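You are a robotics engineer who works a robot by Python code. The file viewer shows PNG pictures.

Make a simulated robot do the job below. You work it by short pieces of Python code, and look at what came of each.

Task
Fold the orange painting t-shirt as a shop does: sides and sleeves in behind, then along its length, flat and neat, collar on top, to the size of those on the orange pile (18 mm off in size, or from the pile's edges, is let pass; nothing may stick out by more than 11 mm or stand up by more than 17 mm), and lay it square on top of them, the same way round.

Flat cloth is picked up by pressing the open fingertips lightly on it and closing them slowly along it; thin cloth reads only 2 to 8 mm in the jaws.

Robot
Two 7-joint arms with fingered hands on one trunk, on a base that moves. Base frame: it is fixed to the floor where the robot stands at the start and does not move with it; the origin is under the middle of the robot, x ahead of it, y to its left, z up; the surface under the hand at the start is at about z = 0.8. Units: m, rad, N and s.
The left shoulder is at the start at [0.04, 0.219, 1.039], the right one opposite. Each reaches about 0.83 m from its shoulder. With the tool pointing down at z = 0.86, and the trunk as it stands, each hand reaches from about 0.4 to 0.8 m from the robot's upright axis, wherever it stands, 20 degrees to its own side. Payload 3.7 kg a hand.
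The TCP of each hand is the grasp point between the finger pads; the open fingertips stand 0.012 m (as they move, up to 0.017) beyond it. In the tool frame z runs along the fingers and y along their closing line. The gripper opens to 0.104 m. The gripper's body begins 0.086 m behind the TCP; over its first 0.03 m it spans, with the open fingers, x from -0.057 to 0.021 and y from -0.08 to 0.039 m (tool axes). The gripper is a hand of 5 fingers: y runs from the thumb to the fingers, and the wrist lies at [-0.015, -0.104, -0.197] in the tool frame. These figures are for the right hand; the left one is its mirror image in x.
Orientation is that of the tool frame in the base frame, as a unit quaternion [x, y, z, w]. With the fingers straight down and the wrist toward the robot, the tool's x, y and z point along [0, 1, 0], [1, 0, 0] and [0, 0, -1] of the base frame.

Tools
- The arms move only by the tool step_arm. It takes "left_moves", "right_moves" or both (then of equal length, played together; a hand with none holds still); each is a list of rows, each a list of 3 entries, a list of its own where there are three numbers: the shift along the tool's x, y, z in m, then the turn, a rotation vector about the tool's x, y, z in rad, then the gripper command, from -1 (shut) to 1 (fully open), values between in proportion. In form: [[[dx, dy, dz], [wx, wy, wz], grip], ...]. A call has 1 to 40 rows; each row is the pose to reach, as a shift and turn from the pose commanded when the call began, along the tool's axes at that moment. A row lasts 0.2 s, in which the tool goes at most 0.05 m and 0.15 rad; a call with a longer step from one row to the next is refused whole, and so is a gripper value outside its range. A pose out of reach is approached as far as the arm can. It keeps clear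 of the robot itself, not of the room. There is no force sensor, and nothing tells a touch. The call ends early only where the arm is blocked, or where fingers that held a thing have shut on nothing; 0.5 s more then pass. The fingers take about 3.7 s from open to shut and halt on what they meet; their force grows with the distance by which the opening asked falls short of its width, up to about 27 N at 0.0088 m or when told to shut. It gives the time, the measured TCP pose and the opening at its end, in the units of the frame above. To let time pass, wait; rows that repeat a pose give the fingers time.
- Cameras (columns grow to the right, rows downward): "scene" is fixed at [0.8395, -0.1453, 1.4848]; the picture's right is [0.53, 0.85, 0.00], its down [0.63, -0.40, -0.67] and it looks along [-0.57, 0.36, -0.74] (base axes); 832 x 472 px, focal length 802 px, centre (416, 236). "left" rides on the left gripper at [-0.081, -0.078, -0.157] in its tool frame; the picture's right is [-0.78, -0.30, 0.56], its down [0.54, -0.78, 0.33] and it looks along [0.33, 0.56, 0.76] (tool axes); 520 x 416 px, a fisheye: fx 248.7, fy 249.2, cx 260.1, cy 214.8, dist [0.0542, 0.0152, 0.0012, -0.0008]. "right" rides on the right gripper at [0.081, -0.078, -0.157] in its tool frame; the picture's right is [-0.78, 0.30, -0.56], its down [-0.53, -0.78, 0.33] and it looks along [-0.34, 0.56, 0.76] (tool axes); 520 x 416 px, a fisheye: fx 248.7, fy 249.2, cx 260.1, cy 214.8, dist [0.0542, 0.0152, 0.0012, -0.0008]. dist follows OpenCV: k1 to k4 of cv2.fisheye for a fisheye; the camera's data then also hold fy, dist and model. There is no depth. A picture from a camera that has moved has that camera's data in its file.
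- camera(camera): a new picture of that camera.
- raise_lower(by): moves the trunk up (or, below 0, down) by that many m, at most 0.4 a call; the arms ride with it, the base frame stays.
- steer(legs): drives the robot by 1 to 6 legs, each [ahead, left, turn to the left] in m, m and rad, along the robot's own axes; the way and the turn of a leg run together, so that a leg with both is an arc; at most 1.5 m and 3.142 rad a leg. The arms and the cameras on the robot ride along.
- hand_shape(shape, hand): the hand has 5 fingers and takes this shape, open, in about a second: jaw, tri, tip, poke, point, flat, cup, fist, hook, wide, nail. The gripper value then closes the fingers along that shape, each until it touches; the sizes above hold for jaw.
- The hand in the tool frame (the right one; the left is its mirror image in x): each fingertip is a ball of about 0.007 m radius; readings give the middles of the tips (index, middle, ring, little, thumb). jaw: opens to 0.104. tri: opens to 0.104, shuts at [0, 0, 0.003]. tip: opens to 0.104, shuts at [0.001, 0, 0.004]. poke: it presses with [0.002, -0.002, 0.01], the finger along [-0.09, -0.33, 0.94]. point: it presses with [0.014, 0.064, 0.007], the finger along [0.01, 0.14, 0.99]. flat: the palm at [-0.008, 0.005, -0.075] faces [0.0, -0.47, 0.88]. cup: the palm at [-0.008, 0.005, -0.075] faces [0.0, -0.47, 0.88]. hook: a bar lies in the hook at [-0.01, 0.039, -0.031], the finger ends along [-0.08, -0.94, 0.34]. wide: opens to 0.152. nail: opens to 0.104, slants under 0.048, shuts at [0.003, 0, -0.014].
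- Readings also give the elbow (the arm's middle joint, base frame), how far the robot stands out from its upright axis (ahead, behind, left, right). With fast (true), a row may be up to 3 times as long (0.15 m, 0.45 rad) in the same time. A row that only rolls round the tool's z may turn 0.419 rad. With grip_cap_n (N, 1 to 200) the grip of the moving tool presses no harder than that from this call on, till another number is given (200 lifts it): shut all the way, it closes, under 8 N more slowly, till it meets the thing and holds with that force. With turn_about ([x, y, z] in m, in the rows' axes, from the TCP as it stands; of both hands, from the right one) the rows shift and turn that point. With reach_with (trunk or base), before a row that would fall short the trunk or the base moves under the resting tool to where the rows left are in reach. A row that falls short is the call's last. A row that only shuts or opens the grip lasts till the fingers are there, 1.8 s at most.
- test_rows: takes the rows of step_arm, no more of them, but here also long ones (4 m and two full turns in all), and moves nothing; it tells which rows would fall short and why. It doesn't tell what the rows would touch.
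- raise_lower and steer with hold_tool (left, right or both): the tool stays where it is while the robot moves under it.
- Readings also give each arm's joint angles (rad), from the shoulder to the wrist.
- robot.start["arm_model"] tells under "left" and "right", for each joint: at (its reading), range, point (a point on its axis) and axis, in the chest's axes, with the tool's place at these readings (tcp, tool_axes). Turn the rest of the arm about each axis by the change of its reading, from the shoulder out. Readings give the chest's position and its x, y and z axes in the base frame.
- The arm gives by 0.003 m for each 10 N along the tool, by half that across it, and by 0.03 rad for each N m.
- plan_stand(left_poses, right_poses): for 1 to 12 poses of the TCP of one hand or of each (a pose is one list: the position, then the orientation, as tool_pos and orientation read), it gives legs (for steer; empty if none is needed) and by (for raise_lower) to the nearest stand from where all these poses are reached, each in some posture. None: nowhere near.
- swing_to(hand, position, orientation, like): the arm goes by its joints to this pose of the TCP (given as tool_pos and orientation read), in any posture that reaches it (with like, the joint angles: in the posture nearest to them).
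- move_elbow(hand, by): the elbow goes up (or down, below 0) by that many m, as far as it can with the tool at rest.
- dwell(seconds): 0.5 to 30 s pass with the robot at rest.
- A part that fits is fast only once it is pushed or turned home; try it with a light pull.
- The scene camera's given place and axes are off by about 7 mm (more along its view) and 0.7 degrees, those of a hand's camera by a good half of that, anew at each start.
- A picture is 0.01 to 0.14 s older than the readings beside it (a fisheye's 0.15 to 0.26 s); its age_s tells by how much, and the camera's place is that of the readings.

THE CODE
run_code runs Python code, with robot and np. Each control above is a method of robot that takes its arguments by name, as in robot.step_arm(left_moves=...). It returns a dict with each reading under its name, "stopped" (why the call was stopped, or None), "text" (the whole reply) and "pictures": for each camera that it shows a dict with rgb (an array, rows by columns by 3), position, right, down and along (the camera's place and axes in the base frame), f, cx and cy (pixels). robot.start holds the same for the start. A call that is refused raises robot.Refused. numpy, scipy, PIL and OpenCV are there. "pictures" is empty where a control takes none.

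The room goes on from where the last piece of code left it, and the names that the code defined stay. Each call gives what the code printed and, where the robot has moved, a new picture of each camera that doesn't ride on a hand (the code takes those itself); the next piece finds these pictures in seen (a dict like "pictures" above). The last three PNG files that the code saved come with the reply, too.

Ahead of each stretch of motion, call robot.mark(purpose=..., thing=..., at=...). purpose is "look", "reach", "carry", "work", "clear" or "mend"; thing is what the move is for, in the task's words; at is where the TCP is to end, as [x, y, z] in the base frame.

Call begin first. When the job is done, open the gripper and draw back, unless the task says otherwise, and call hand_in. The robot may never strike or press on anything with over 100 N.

Request:
begin()

```text
The code runs in /workdir/runs/start0.
t: 0.0
left_tool_pos: [0.4027, 0.2595, 1.0624]
left_orientation: [0.707, 0.707, 0.001, 0.0]
left_width: 0.1036
left_shape: jaw
left_fingertips: [[-0.0057, 0.0581, 0.0025], [0.0106, 0.0594, 0.0034], [0.0283, 0.0589, 0.0003], [0.0425, 0.057, -0.0189], [0.0004, -0.0592, 0.0017]]
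left_joint angles: [2.079, 1.127, -1.326, 2.084, 1.574, -1.703, 0.948]
left_elbow: [0.1719, 0.4969, 1.1181]
right_tool_pos: [0.567, -0.1129, 1.0454]
right_orientation: [0.706, 0.708, 0.002, -0.003]
right_width: 0.1036
right_shape: jaw
right_fingertips: [[0.0065, 0.0579, 0.003], [-0.0114, 0.059, 0.0038], [-0.0276, 0.0595, 0.0004], [-0.0429, 0.0562, -0.0189], [0.0001, -0.0586, 0.0012]]
right_joint angles: [1.747, 0.469, -1.147, 1.489, -2.004, 1.712, -2.241]
right_elbow: [0.3248, -0.3459, 1.0981]
trunk travel left (down, up): [-0.276, 0.195]
robot x, y, heading: [-0.0015, -0.0031, 0.001]
stands out: [0.64, 0.41, 0.57, 0.42]
chest position: [0.0015, 0.0008, 1.0386]
chest axes: [[1.0, 0.0, -0.0016], [0.0, 1.0, -0.0009], [0.0016, 0.0009, 1.0]]
at 0 s; pictures: scene
```

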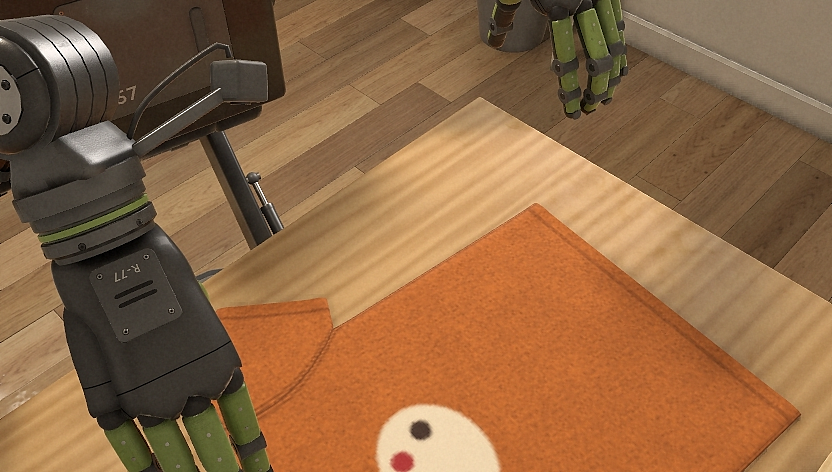

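```python
from PIL import Image
import cv2
print(robot.start.keys())
P={}
for c in ['left','right','scene']:
    r=robot.camera(camera=c)
    p=r['pictures'][c]
    P[c]=p
    print(c,{k:v for k,v in p.items() if k!='rgb'})
    im=Image.fromarray(p['rgb'])
    im.resize((im.width*2,im.height*2),Image.LANCZOS).save(f'{c}.png')
print(robot.start['arm_model'])
```

```text
dict_keys(['stopped', 'text', 't', 'left_tool_pos', 'left_orientation', 'left_width', 'left_shape', 'left_fingertips', 'left_joint angles', 'left_elbow', 'right_tool_pos', 'right_orientation', 'right_width', 'right_shape', 'right_fingertips', 'right_joint angles', 'right_elbow', 'trunk travel left (down, up)', 'robot x, y, heading', 'stands out', 'chest position', 'chest axes', 'pictures', 'arm_model'])
left {'position': array([0.3245, 0.1782, 1.2187]), 'right': array([-0.2953, -0.7746, -0.5592]), 'down': array([-0.7768,  0.5355, -0.3315]), 'along': array([ 0.5563,  0.3365, -0.7598]), 'f': 248.7, 'cx': 260.1, 'cy': 214.8, 'fy': 249.2, 'dist': array([ 0.0542,  0.0152,  0.0012, -0.0008]), 'model': 'fisheye', 'age_s': 0.179}
right {'position': array([ 0.4889, -0.0328,  1.2028]), 'right': array([ 0.2983, -0.7796,  0.5506]), 'down': array([-0.7759, -0.534 , -0.3358]), 'along': array([ 0.5558, -0.3271, -0.7643]), 'f': 248.7, 'cx': 260.1, 'cy': 214.8, 'fy': 249.2, 'dist': array([ 0.0542,  0.0152,  0.0012, -0.0008]), 'model': 'fisheye', 'age_s': 0.213}
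scene {'position': array([ 0.8395, -0.1453,  1.4848]), 'right': array([0.5333, 0.8459, 0.    ]), 'down': array([ 0.6288, -0.3964, -0.6689]), 'along': array([-0.5658,  0.3567, -0.7434]), 'f': 801.6, 'cx': 416.0, 'cy': 236.0, 'age_s': 0.041}
{'left': {'at': [2.07869, 1.12801, -1.32697, 2.08427, 1.57481, -1.70327, 0.94719], 'range': [[-1.15192, 2.96706], [-0.40143, 2.56563], [-2.56563, 2.56563], [0.03491, 2.51327], [-2.86234, 2.86234], [-2.00713, 2.00713], [-3.00197, 3.00197]], 'point': [[0.0384, 0.1497, 0.0008], [0.0384, 0.2182, 0.0008], [0.074, 0.3042, 0.0208], [0.17, 0.4965, 0.0801], [0.2185, 0.4326, 0.1325], [0.2942, 0.272, 0.2226], [0.3275, 0.2721, 0.1788]], 'axis': [[0.0, -1.0, -0.0009], [-0.4878, -0.0008, 0.873], [-0.374, -0.9034, -0.2098], [0.6637, -0.1028, -0.7409], [-0.3805, 0.8064, -0.4527], [-0.6467, -0.5819, -0.4931], [-0.6051, -0.0023, 0.7962]], 'slides': [False, False, False, False, False, False, False], 'tcp': [0.3995, 0.2576, 0.0257], 'tool_axes': [[0.0006, 1.0, 0.0034], [1.0, -0.0006, 0.0041], [0.0041, 0.0034, -1.0]]}, 'right': {'at': [1.74673, 0.46897, -1.14633, 1.48807, -2.00311, 1.71269, -2.24118], 'range': [[-1.15192, 2.96706], [-0.40143, 2.56563], [-2.56563, 2.56563], [0.03491, 2.51327], [-2.86234, 2.86234], [-2.00713, 2.00713], [-3.00197, 3.00197]], 'point': [[0.0384, -0.1515, 0.0005], [0.0384, -0.22, 0.0005], [0.1219, -0.2631, 0.0154], [0.3235, -0.3472, 0.0599], [0.3783, -0.2852, 0.1081], [0.4588, -0.1314, 0.2057], [0.492, -0.131, 0.1618]], 'axis': [[0.0, -1.0, -0.0009], [0.1765, 0.0009, -0.9843], [0.878, -0.4521, 0.1571], [-0.3441, -0.3681, 0.8638], [0.4041, 0.7723, 0.4901], [-0.6254, 0.6243, -0.4681], [0.6036, 0.007, -0.7972]], 'slides': [False, False, False, False, False, False, False], 'tcp': [0.5637, -0.1147, 0.0088], 'tool_axes': [[-0.0011, 1.0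, 0.0079], [1.0, 0.0011, 0.0023], [0.0023, 0.0079, -1.0]]}}
at 0 s; pictures: left.png, right.png, scene.png
```

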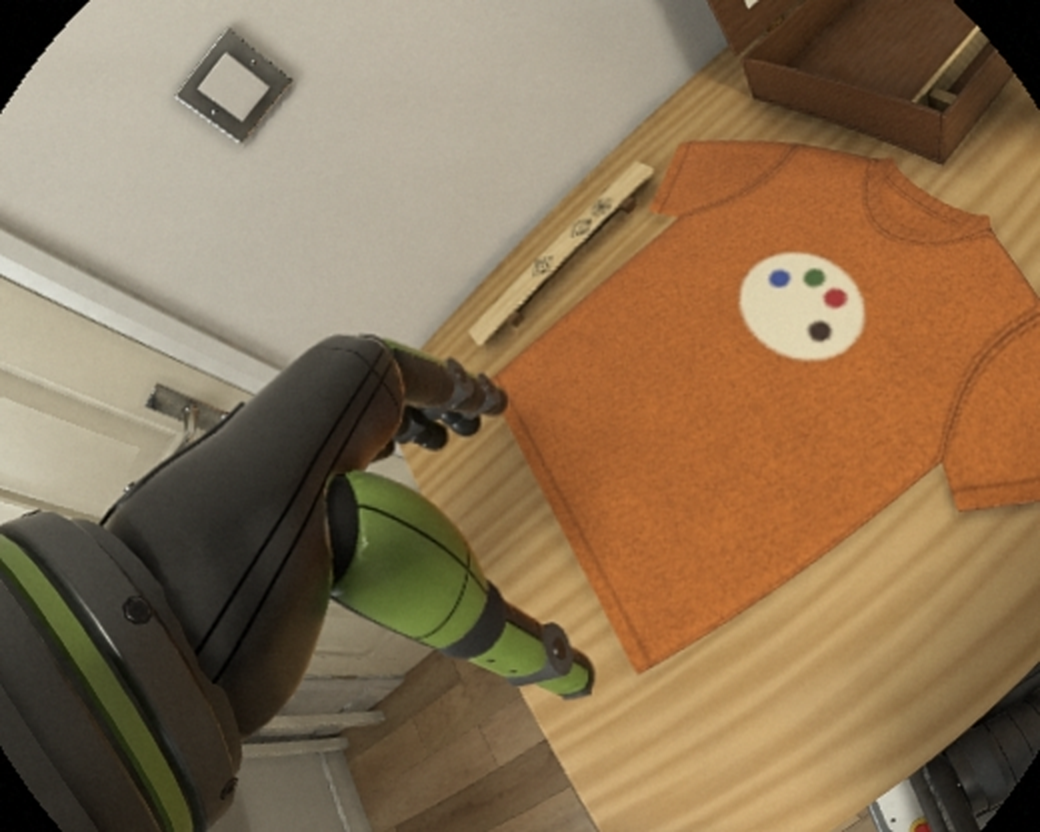

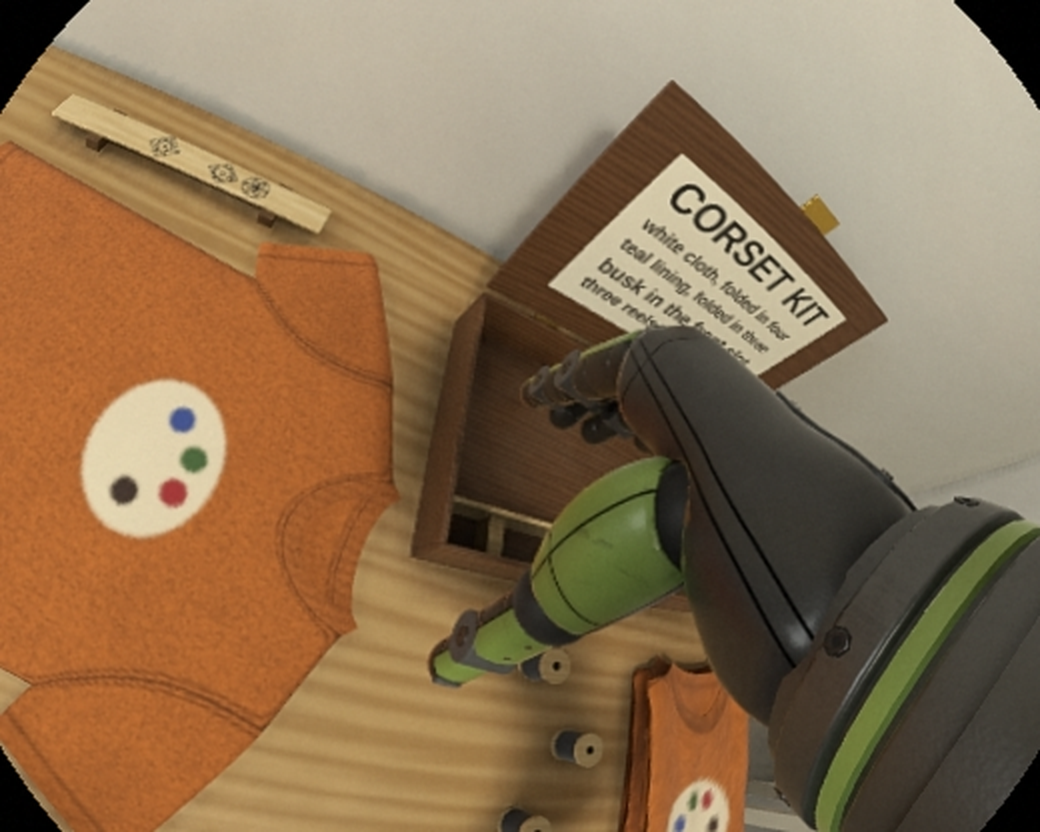

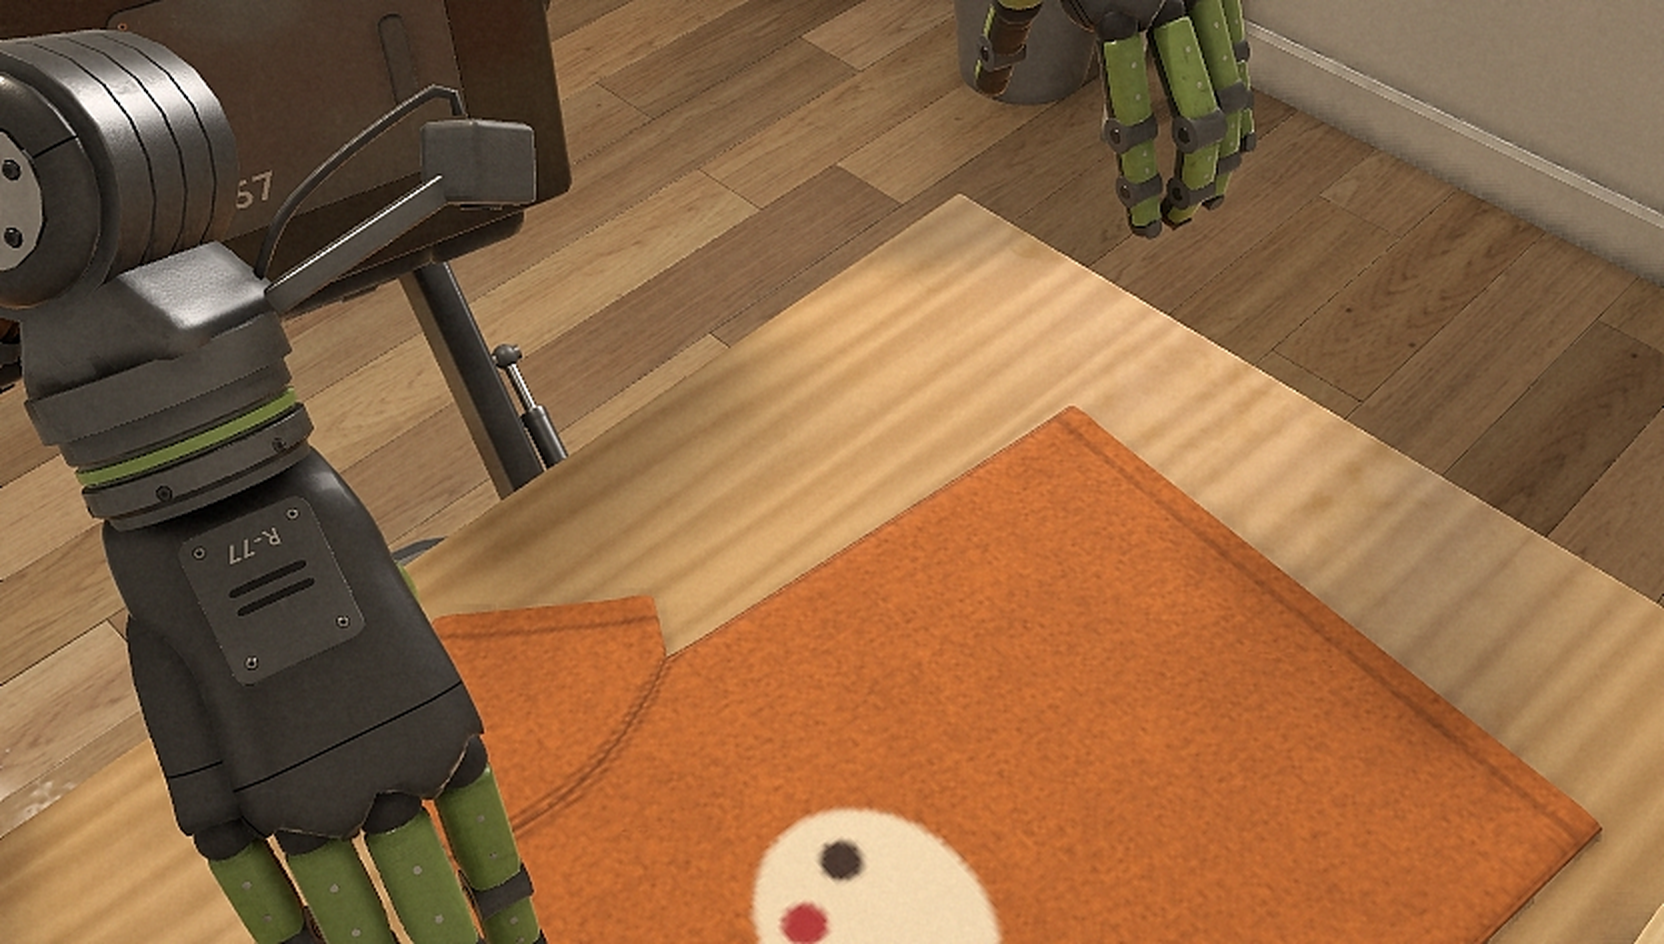

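```python
from scipy.spatial.transform import Rotation as Rot
def proj(p,X):
    X=np.asarray(X,float); d=X-p['position']
    x=d@p['right']; y=d@p['down']; z=d@p['along']
    if p.get('model')=='fisheye':
        r=np.hypot(x,y); th=np.arctan2(r,z); k=p['dist']
        td=th*(1+k[0]*th**2+k[1]*th**4+k[2]*th**6+k[3]*th**8)
        s=td/np.maximum(r,1e-9)
        u=p['f']*x*s+p['cx']; v=p['fy']*y*s+p['cy']
        u=np.where(th>1.5,-1e4,u)
    else:
        u=p['f']*x/z+p['cx']; v=p['f']*y/z+p['cy']
        u=np.where(z<0.01,-1e4,u)
    return np.stack([u,v],-1)
def ray(p,u,v):
    if p.get('model')=='fisheye':
        a=(u-p['cx'])/p['f']; b=(v-p['cy'])/p['fy']; td=np.hypot(a,b); k=p['dist']; th=td
        for _ in range(30):
            th=td/(1+k[0]*th**2+k[1]*th**4+k[2]*th**6+k[3]*th**8)
        d=np.sin(th)*(a*p['right']+b*p['down'])/max(td,1e-9)+np.cos(th)*p['along']
    else:
        d=(u-p['cx'])/p['f']*p['right']+(v-p['cy'])/p['f']*p['down']+p['along']
    return d/np.linalg.norm(d)
def hit(p,u,v,z=0.8):
    d=ray(p,u,v); return p['position']+d*(z-p['position'][2])/d[2]
def tri(obs):
    A=np.zeros((3,3)); b=np.zeros(3)
    for p,u,v in obs:
        d=ray(p,u,v); M=np.eye(3)-np.outer(d,d); A+=M; b+=M@p['position']
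    X=np.linalg.solve(A,b)
    return X,[np.linalg.norm(np.cross(ray(p,u,v),X-p['position'])) for p,u,v in obs]
def ortho(p,z=0.8,xr=(0.2,1.1),yr=(-0.8,0.5),res=0.001,grid=0.05,name=None):
    # picture: up = +x, left = +y
    xs=np.arange(xr[1],xr[0],-res); ys=np.arange(yr[1],yr[0],-res)
    Y,X=np.meshgrid(ys,xs)
    uv=proj(p,np.stack([X,Y,np.full_like(X,z)],-1)).astype(np.float32)
    im=cv2.remap(p['rgb'],uv[...,0],uv[...,1],cv2.INTER_CUBIC)
    raw=im.copy()
    if grid:
        ov=im.copy()
        for x in np.arange(np.ceil(xr[0]/grid)*grid,xr[1],grid):
            r=int(round((xr[1]-x)/res)); cv2.line(ov,(0,r),(im.shape[1],r),(0,255,255),1)
        for y in np.arange(np.ceil(yr[0]/grid)*grid,yr[1],grid):
            c=int(round((yr[1]-y)/res)); cv2.line(ov,(c,0),(c,im.shape[0]),(0,255,255),1)
        im=cv2.addWeighted(im,0.7,ov,0.3,0)
        for x in np.arange(np.ceil(xr[0]/grid)*grid,xr[1],grid):
            r=int(round((xr[1]-x)/res)); cv2.putText(im,f'{x:.2f}',(2,r-2),0,0.4,(255,255,255),1)
        for y in np.arange(np.ceil(yr[0]/grid)*grid,yr[1],grid):
            c=int(round((yr[1]-y)/res)); cv2.putText(im,f'{y:.2f}',(c+2,12),0,0.4,(255,255,255),1)
    if name: Image.fromarray(im).save(name)
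    return raw
P0=dict(P)
for c in P: ortho(P[c],name=f'o_{c}.png')
print(tri([(P['left'],820/2,331/2),(P['right'],124/2,490/2),(P['scene'],841/2,860/2)]))
print(tri([(P['left'],836/2,298/2),(P['right'],173/2,492/2),(P['scene'],805/2,923/2)]))
print(tri([(P['left'],641/2,672/2),(P['scene'],1073/2,405/2)]))
print(tri([(P['left'],943/2,463/2),(P['right'],30/2,685/2),(P['scene'],667/2,658/2)]))
```

```text
(array([0.53117028, 0.06082594, 0.80704832]), [np.float64(0.0027965051893855944), np.float64(0.009185588238855309), np.float64(0.007049213431579644)])
(array([0.5493765 , 0.02942789, 0.80716795]), [np.float64(0.0034663588836934068), np.float64(0.009342847436539781), np.float64(0.0065409129179981925)])
(array([0.34941374, 0.3365732 , 0.7995367 ]), [np.float64(0.002297599571328933), np.float64(0.0022975995713290327)])
(array([0.38097286, 0.04822546, 0.80118236]), [np.float64(0.0044918550352200624), np.float64(0.010319215774071244), np.float64(0.007117135514308437)])
at 0 s; pictures: o_left.png, o_right.png, o_scene.png
```

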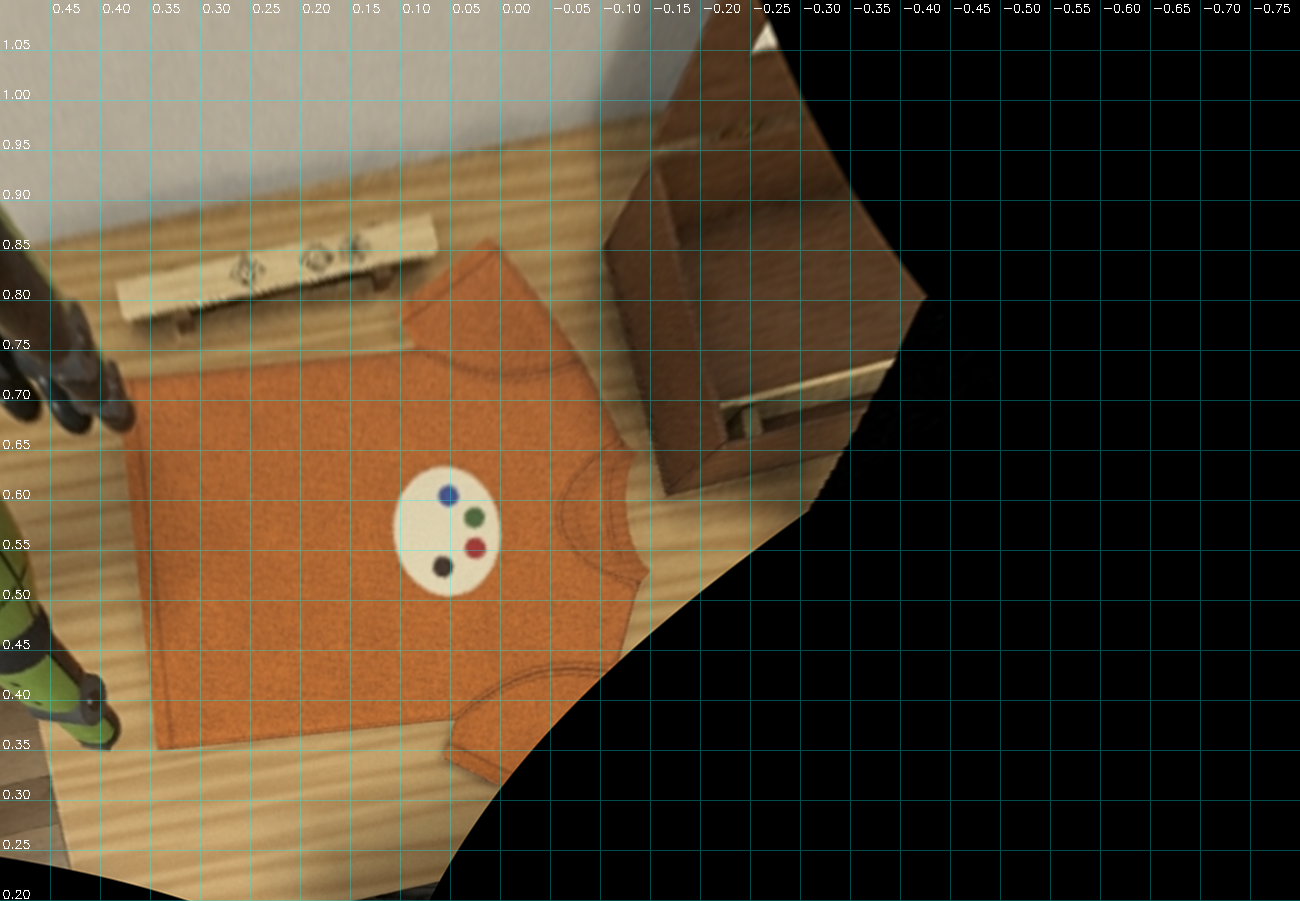

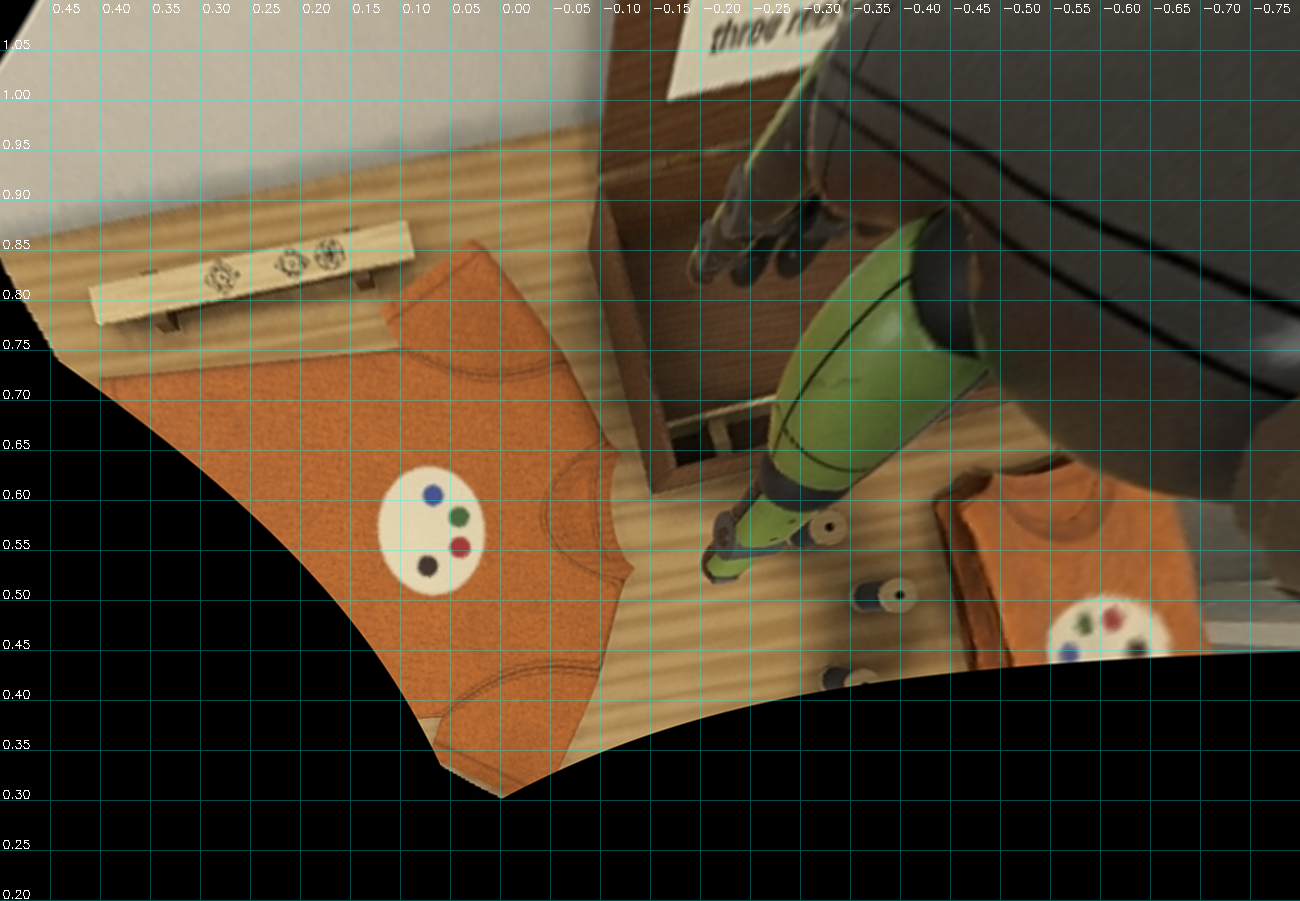

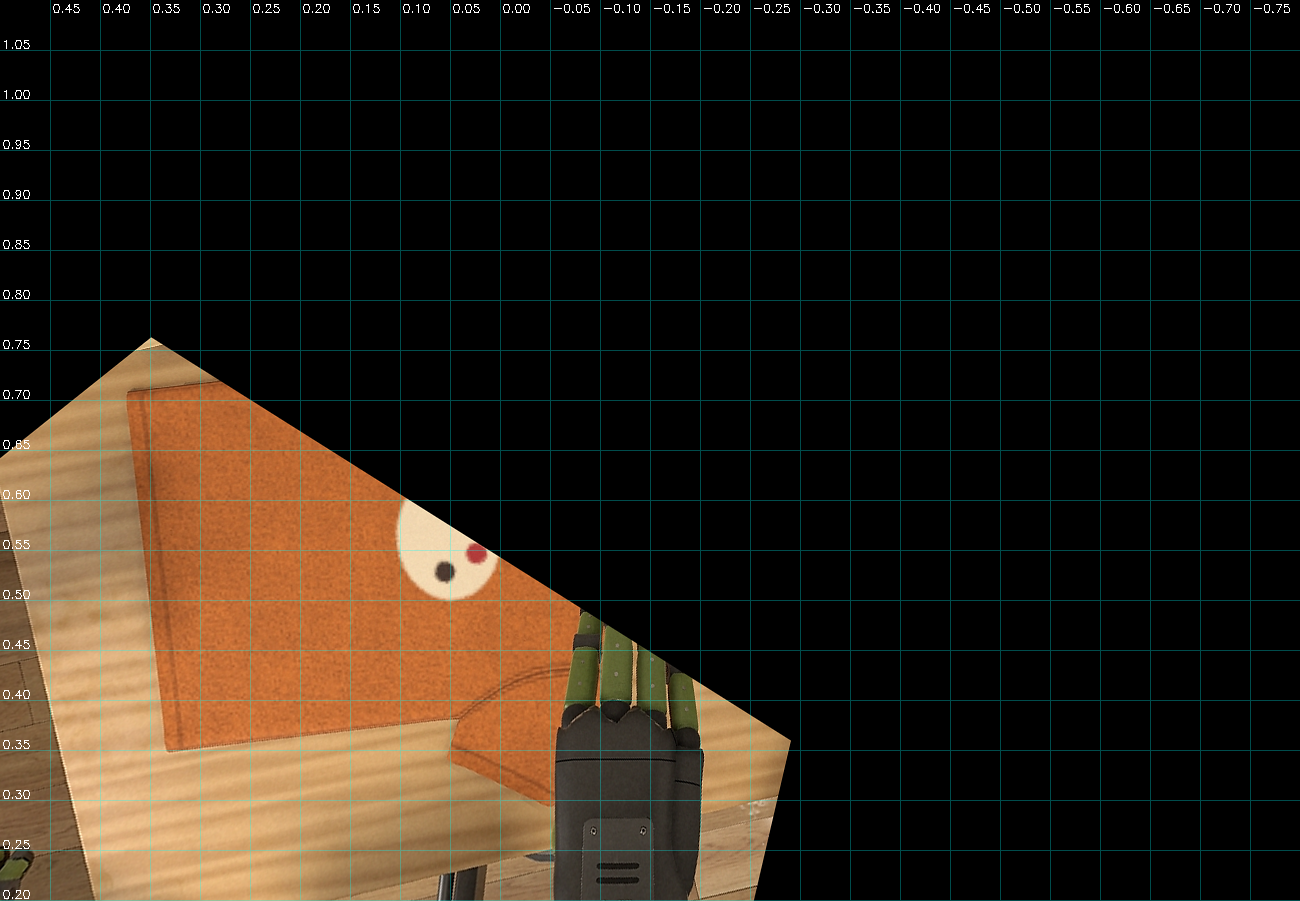

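```python
R0=Rot.from_matrix(np.array([[0,1,0],[1,0,0],[0,0,-1.]]).T)
def ori(yaw=0,pitch=0,roll=0):
    # degrees; yaw about base z; pitch>0: fingers point forward (wrist back); roll>0: fingers point to the left
    return Rot.from_euler('z',yaw,degrees=True)*Rot.from_euler('x',roll,degrees=True)*Rot.from_euler('y',-pitch,degrees=True)*R0
S=robot.start
cmd={h:[np.array(S[h+'_tool_pos']),Rot.from_quat(S[h+'_orientation']),1.0] for h in ['left','right']}
last=S
CAM={}
for h in ['left','right']:
    Rm=Rot.from_quat(S[h+'_orientation']); p=P0[h]
    CAM[h]={k:Rm.inv().apply(p[k]) for k in ['right','down','along']}
    CAM[h]['position']=Rm.inv().apply(p['position']-np.array(S[h+'_tool_pos']))
def fakecam(h,pos,R):
    p=dict(P0[h])
    for k in ['right','down','along']: p[k]=R.apply(CAM[h][k])
    p['position']=np.array(pos)+R.apply(CAM[h]['position'])
    return p
def rect(c,ang,L,W,z):
    a=np.radians(ang); u=np.array([np.cos(a),np.sin(a)]); v=np.array([-u[1],u[0]])
    return np.array([[*(np.array(c)+s*u*L/2+t*v*W/2),z] for s,t in [(1,1),(1,-1),(-1,-1),(-1,1)]])
im=P0['right']['rgb'].copy()
for col,(pos,R) in zip([(255,0,0),(0,255,0),(0,0,255)],[((0.47,-0.45,1.04),ori(-45)),((0.45,-0.52,1.04),ori(-35)),((0.49,-0.34,1.04),ori(-55))]):
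    fc=fakecam('right',pos,R); print(fc['position'])
    uv=proj(fc,rect((0.48,-0.55),12,0.27,0.21,0.84))
    cv2.polylines(im,[uv.astype(np.int32)],True,col,1)
Image.fromarray(im).resize((1040,832)).save('a.png')
```

```text
[ 0.47236032 -0.33719855  1.19671835]
[ 0.43273669 -0.40850239  1.19671835]
[ 0.51191223 -0.22932212  1.19671835]
at 0 s; pictures: a.png
```

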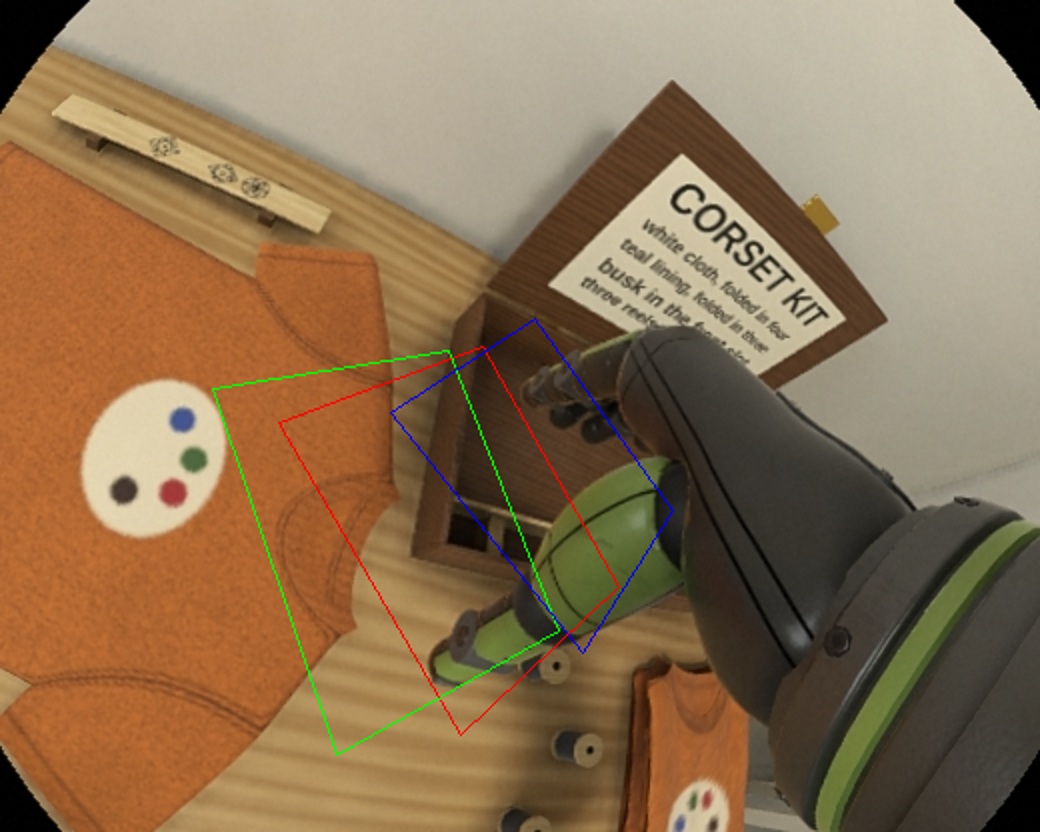

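```python
from scipy.spatial.transform import Slerp
from scipy.interpolate import PchipInterpolator
def rows_from(h,poses):
    p0,Rc,_=cmd[h]
    return [[[float(a) for a in Rc.inv().apply(np.array(p)-p0)],[float(a) for a in (Rc.inv()*R).as_rotvec()],float(np.clip(g,-1,1))] for p,R,g in poses]
def path(h,wps,n,ease=True,start=None):
    # smooth path through waypoints (pos,R,grip), n rows
    st=start or cmd[h]
    W=[st]+list(wps)
    Pp=np.array([w[0] for w in W],float); rv=np.array([(W[0][1].inv()*w[1]).as_rotvec() for w in W]); G=np.array([w[2] for w in W],float)
    d=np.maximum(np.linalg.norm(np.diff(Pp,axis=0),axis=1),np.linalg.norm(np.diff(rv,axis=0),axis=1)/3)+1e-4
    s=np.r_[0,np.cumsum(d)]/d.sum()
    t=np.arange(1,n+1)/n
    if ease: t=0.5*t+0.5*(t*t*(3-2*t))
    f=PchipInterpolator(s,np.c_[Pp,rv,G])(t)
    return [(a[:3],W[0][1]*Rot.from_rotvec(a[3:6]),a[6]) for a in f]
def show(r):
    for h in ['left','right']:
        e=(cmd[h][1].inv()*Rot.from_quat(r[h+'_orientation'])).as_rotvec()
        print(h,np.round(r[h+'_tool_pos'],4),'err',np.round(np.array(r[h+'_tool_pos'])-cmd[h][0],4),np.round(e,3),'w',r[h+'_width'],'elbow',r[h+'_elbow'])
    print('t',r['t'],'stopped',r['stopped'],'chest',r['chest position'])
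def go(L=None,Rr=None,quiet=False,**kw):
    global last
    a={}
    if L is not None: a['left_moves']=rows_from('left',L)
    if Rr is not None: a['right_moves']=rows_from('right',Rr)
    r=robot.step_arm(**a,**kw); last=r
    for h,Q in (('left',L),('right',Rr)):
        if Q is not None: cmd[h]=[np.array(Q[-1][0],float),Q[-1][1],float(Q[-1][2])]
    if not quiet or r['stopped']: show(r)
    if r['stopped']: print(r['text'])
    return r
def test(L=None,Rr=None):
    a={}
    if L is not None: a['left_moves']=rows_from('left',L)
    if Rr is not None: a['right_moves']=rows_from('right',Rr)
    r=robot.test_rows(**a); print(r['text']); return r
def snap(c,name=None,k=2):
    p=robot.camera(camera=c)['pictures'][c]
    if name:
        im=Image.fromarray(p['rgb']); im.resize((im.width*k,im.height*k),Image.LANCZOS).save(name)
    return p
im=P0['right']['rgb'].copy()
for col,(pos,R) in zip([(255,0,0),(0,255,0),(0,0,255)],[((0.38,-0.52,1.04),ori(-55)),((0.40,-0.56,1.04),ori(-40)),((0.36,-0.46,1.04),ori(-50))]):
    fc=fakecam('right',pos,R); print(fc['position'])
    uv=proj(fc,rect((0.48,-0.55),12,0.27,0.21,0.84))
    cv2.polylines(im,[uv.astype(np.int32)],True,col,1)
    test(Rr=path('right',[(pos,R,1)],14))
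Image.fromarray(im).resize((1040,832)).save('a.png')
```

```text
[ 0.40191223 -0.40932212  1.19671835]
every row is in reach
right fingertips at the last pose, as now bent (base frame): [[0.416, -0.565, 1.038], [0.403, -0.575, 1.037], [0.389, -0.585, 1.041], [0.376, -0.592, 1.06], [0.344, -0.472, 1.039]]
[ 0.39252004 -0.44742208  1.19671835]
every row is in reach
right fingertips at the last pose, as now bent (base frame): [[0.446, -0.593, 1.038], [0.436, -0.607, 1.037], [0.425, -0.62, 1.041], [0.414, -0.63, 1.06], [0.353, -0.523, 1.039]]
[ 0.37218263 -0.34783351  1.19671835]
every row is in reach
right fingertips at the last pose, as now bent (base frame): [[0.4, -0.501, 1.038], [0.388, -0.513, 1.037], [0.375, -0.524, 1.041], [0.362, -0.532, 1.06], [0.32, -0.415, 1.039]]
at 0 s; pictures: scene, a.png
```

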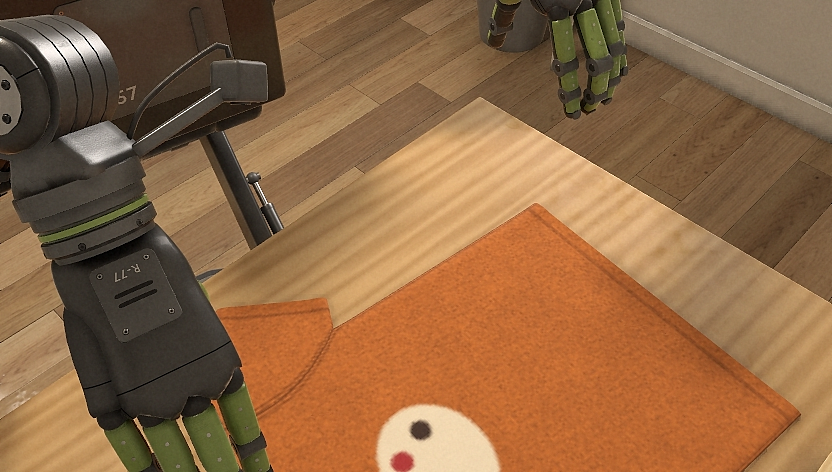

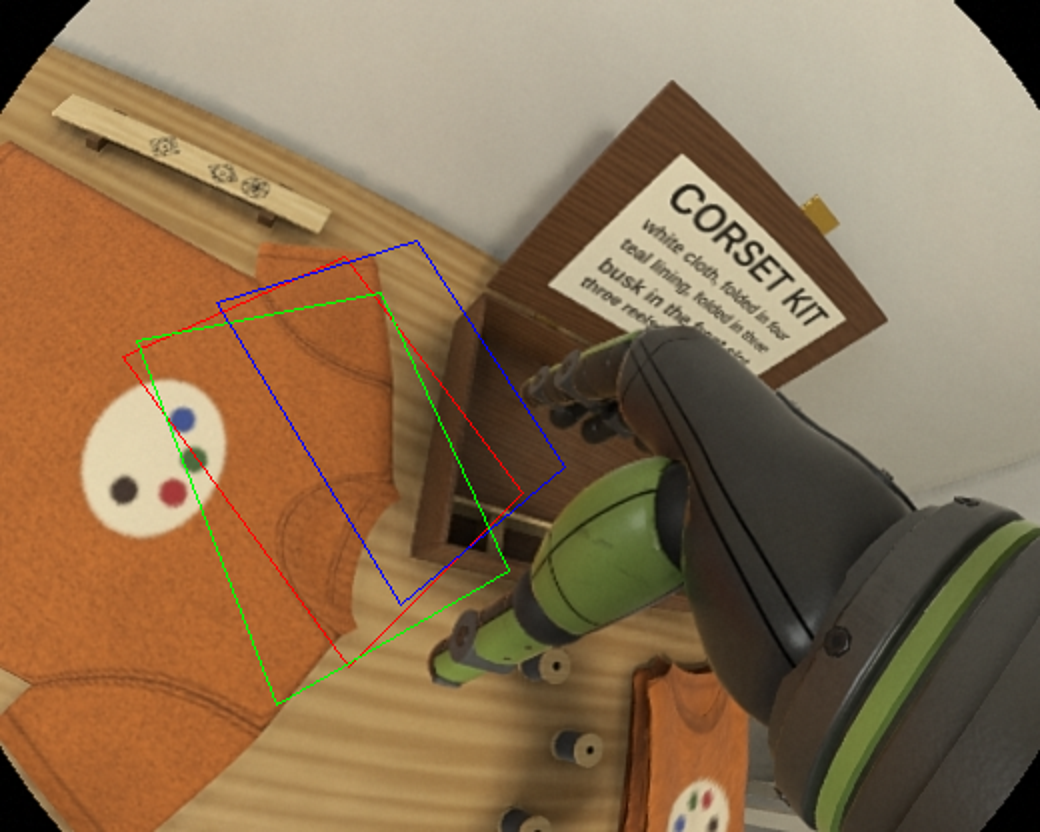

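```python
robot.mark(purpose='look',thing='the orange pile',at=[0.39,-0.53,1.02])
go(Rr=path('right',[((0.39,-0.53,1.02),ori(-46),1)],13))
import time; time.sleep(0.4)
P1=snap('right','a.png')
ortho(P1,z=0.83,xr=(0.25,0.8),yr=(-0.8,-0.2),res=0.0006,name='b.png');
```

```text
left [0.4022 0.258  1.0628] err [-0.0005 -0.0015  0.0004] [0.001 0.001 0.   ] w 0.1036 elbow [0.1719, 0.4969, 1.1181]
right [ 0.3883 -0.5303  1.0211] err [-0.0017 -0.0003  0.0011] [-0.004  0.005  0.004] w 0.1036 elbow [0.0722, -0.5351, 1.0528]
t 4.0 stopped None chest [0.0003, -0.0007, 1.039]
at 4 s; pictures: scene, a.png, b.png
```

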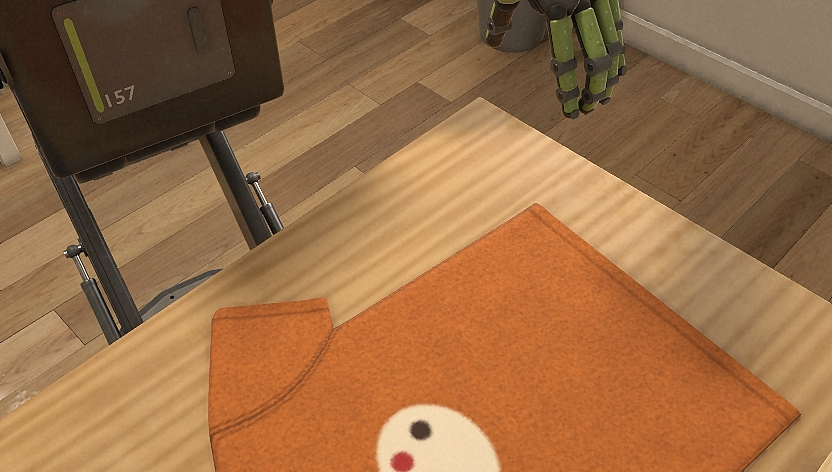

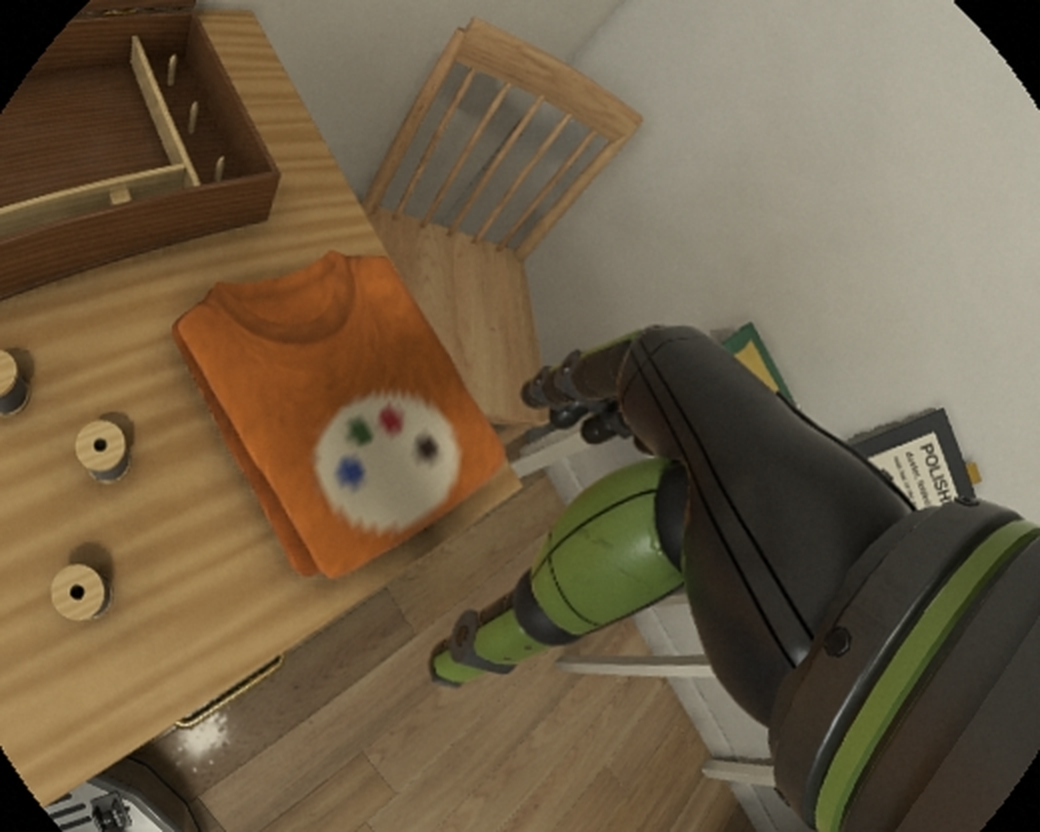

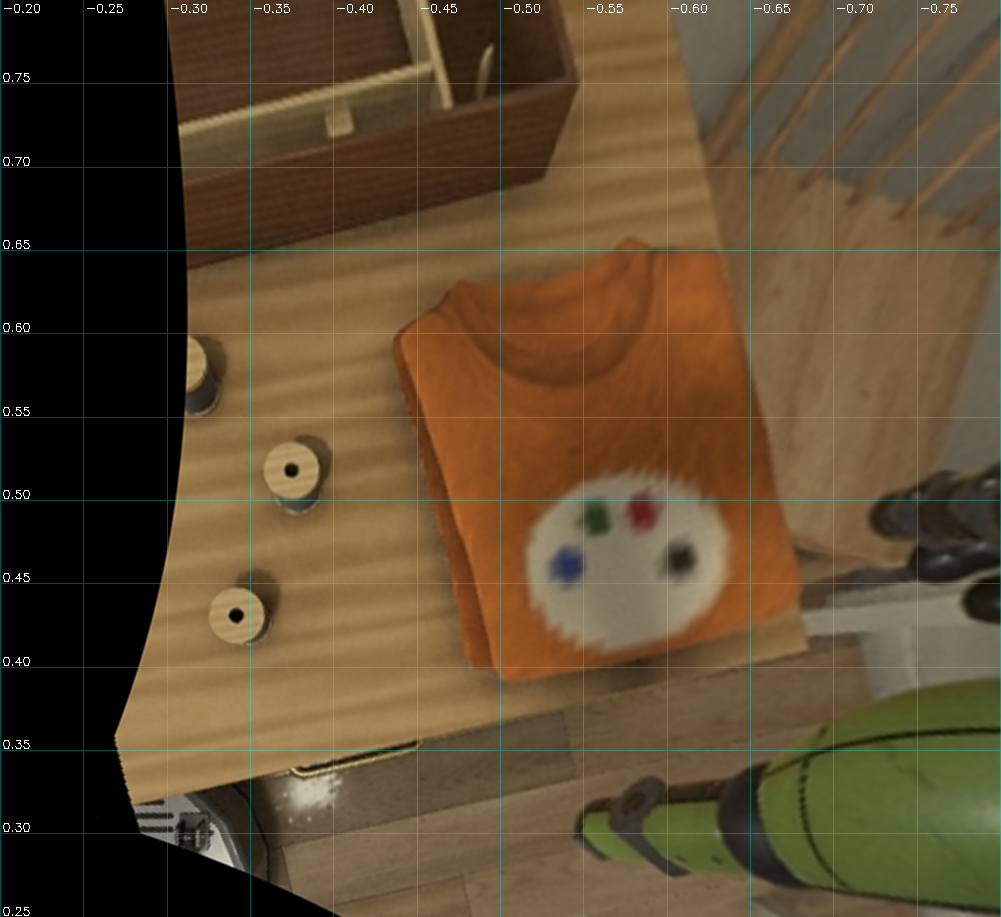

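```python
def crop(p,u0,v0,u1,v1,k,name):
    im=Image.fromarray(p['rgb'][v0:v1,u0:u1]).resize(((u1-u0)*k,(v1-v0)*k),Image.BICUBIC)
    a=np.array(im)
    for u in range((u0+9)//10*10,u1,10):
        cv2.line(a,(int((u-u0+0.5)*k),0),(int((u-u0+0.5)*k),6),(255,255,255),1)
        if u%20==0: cv2.putText(a,str(u),(int((u-u0+0.5)*k)-12,18),0,0.4,(255,255,255),1)
    for v in range((v0+9)//10*10,v1,10):
        cv2.line(a,(0,int((v-v0+0.5)*k)),(6,int((v-v0+0.5)*k)),(255,255,255),1)
        if v%20==0: cv2.putText(a,str(v),(8,int((v-v0+0.5)*k)+4),0,0.4,(255,255,255),1)
    Image.fromarray(a).save(name)
crop(P0['right'],290,315,390,416,9,'a.png')
crop(P1,75,115,275,300,5,'b.png')
Ps1=seen['scene']
ortho(Ps1,z=0.801,xr=(0.2,0.8),yr=(-0.3,0.5),res=0.0006,name='c.png');
```

```text
at 4 s; pictures: a.png, b.png, c.png
```

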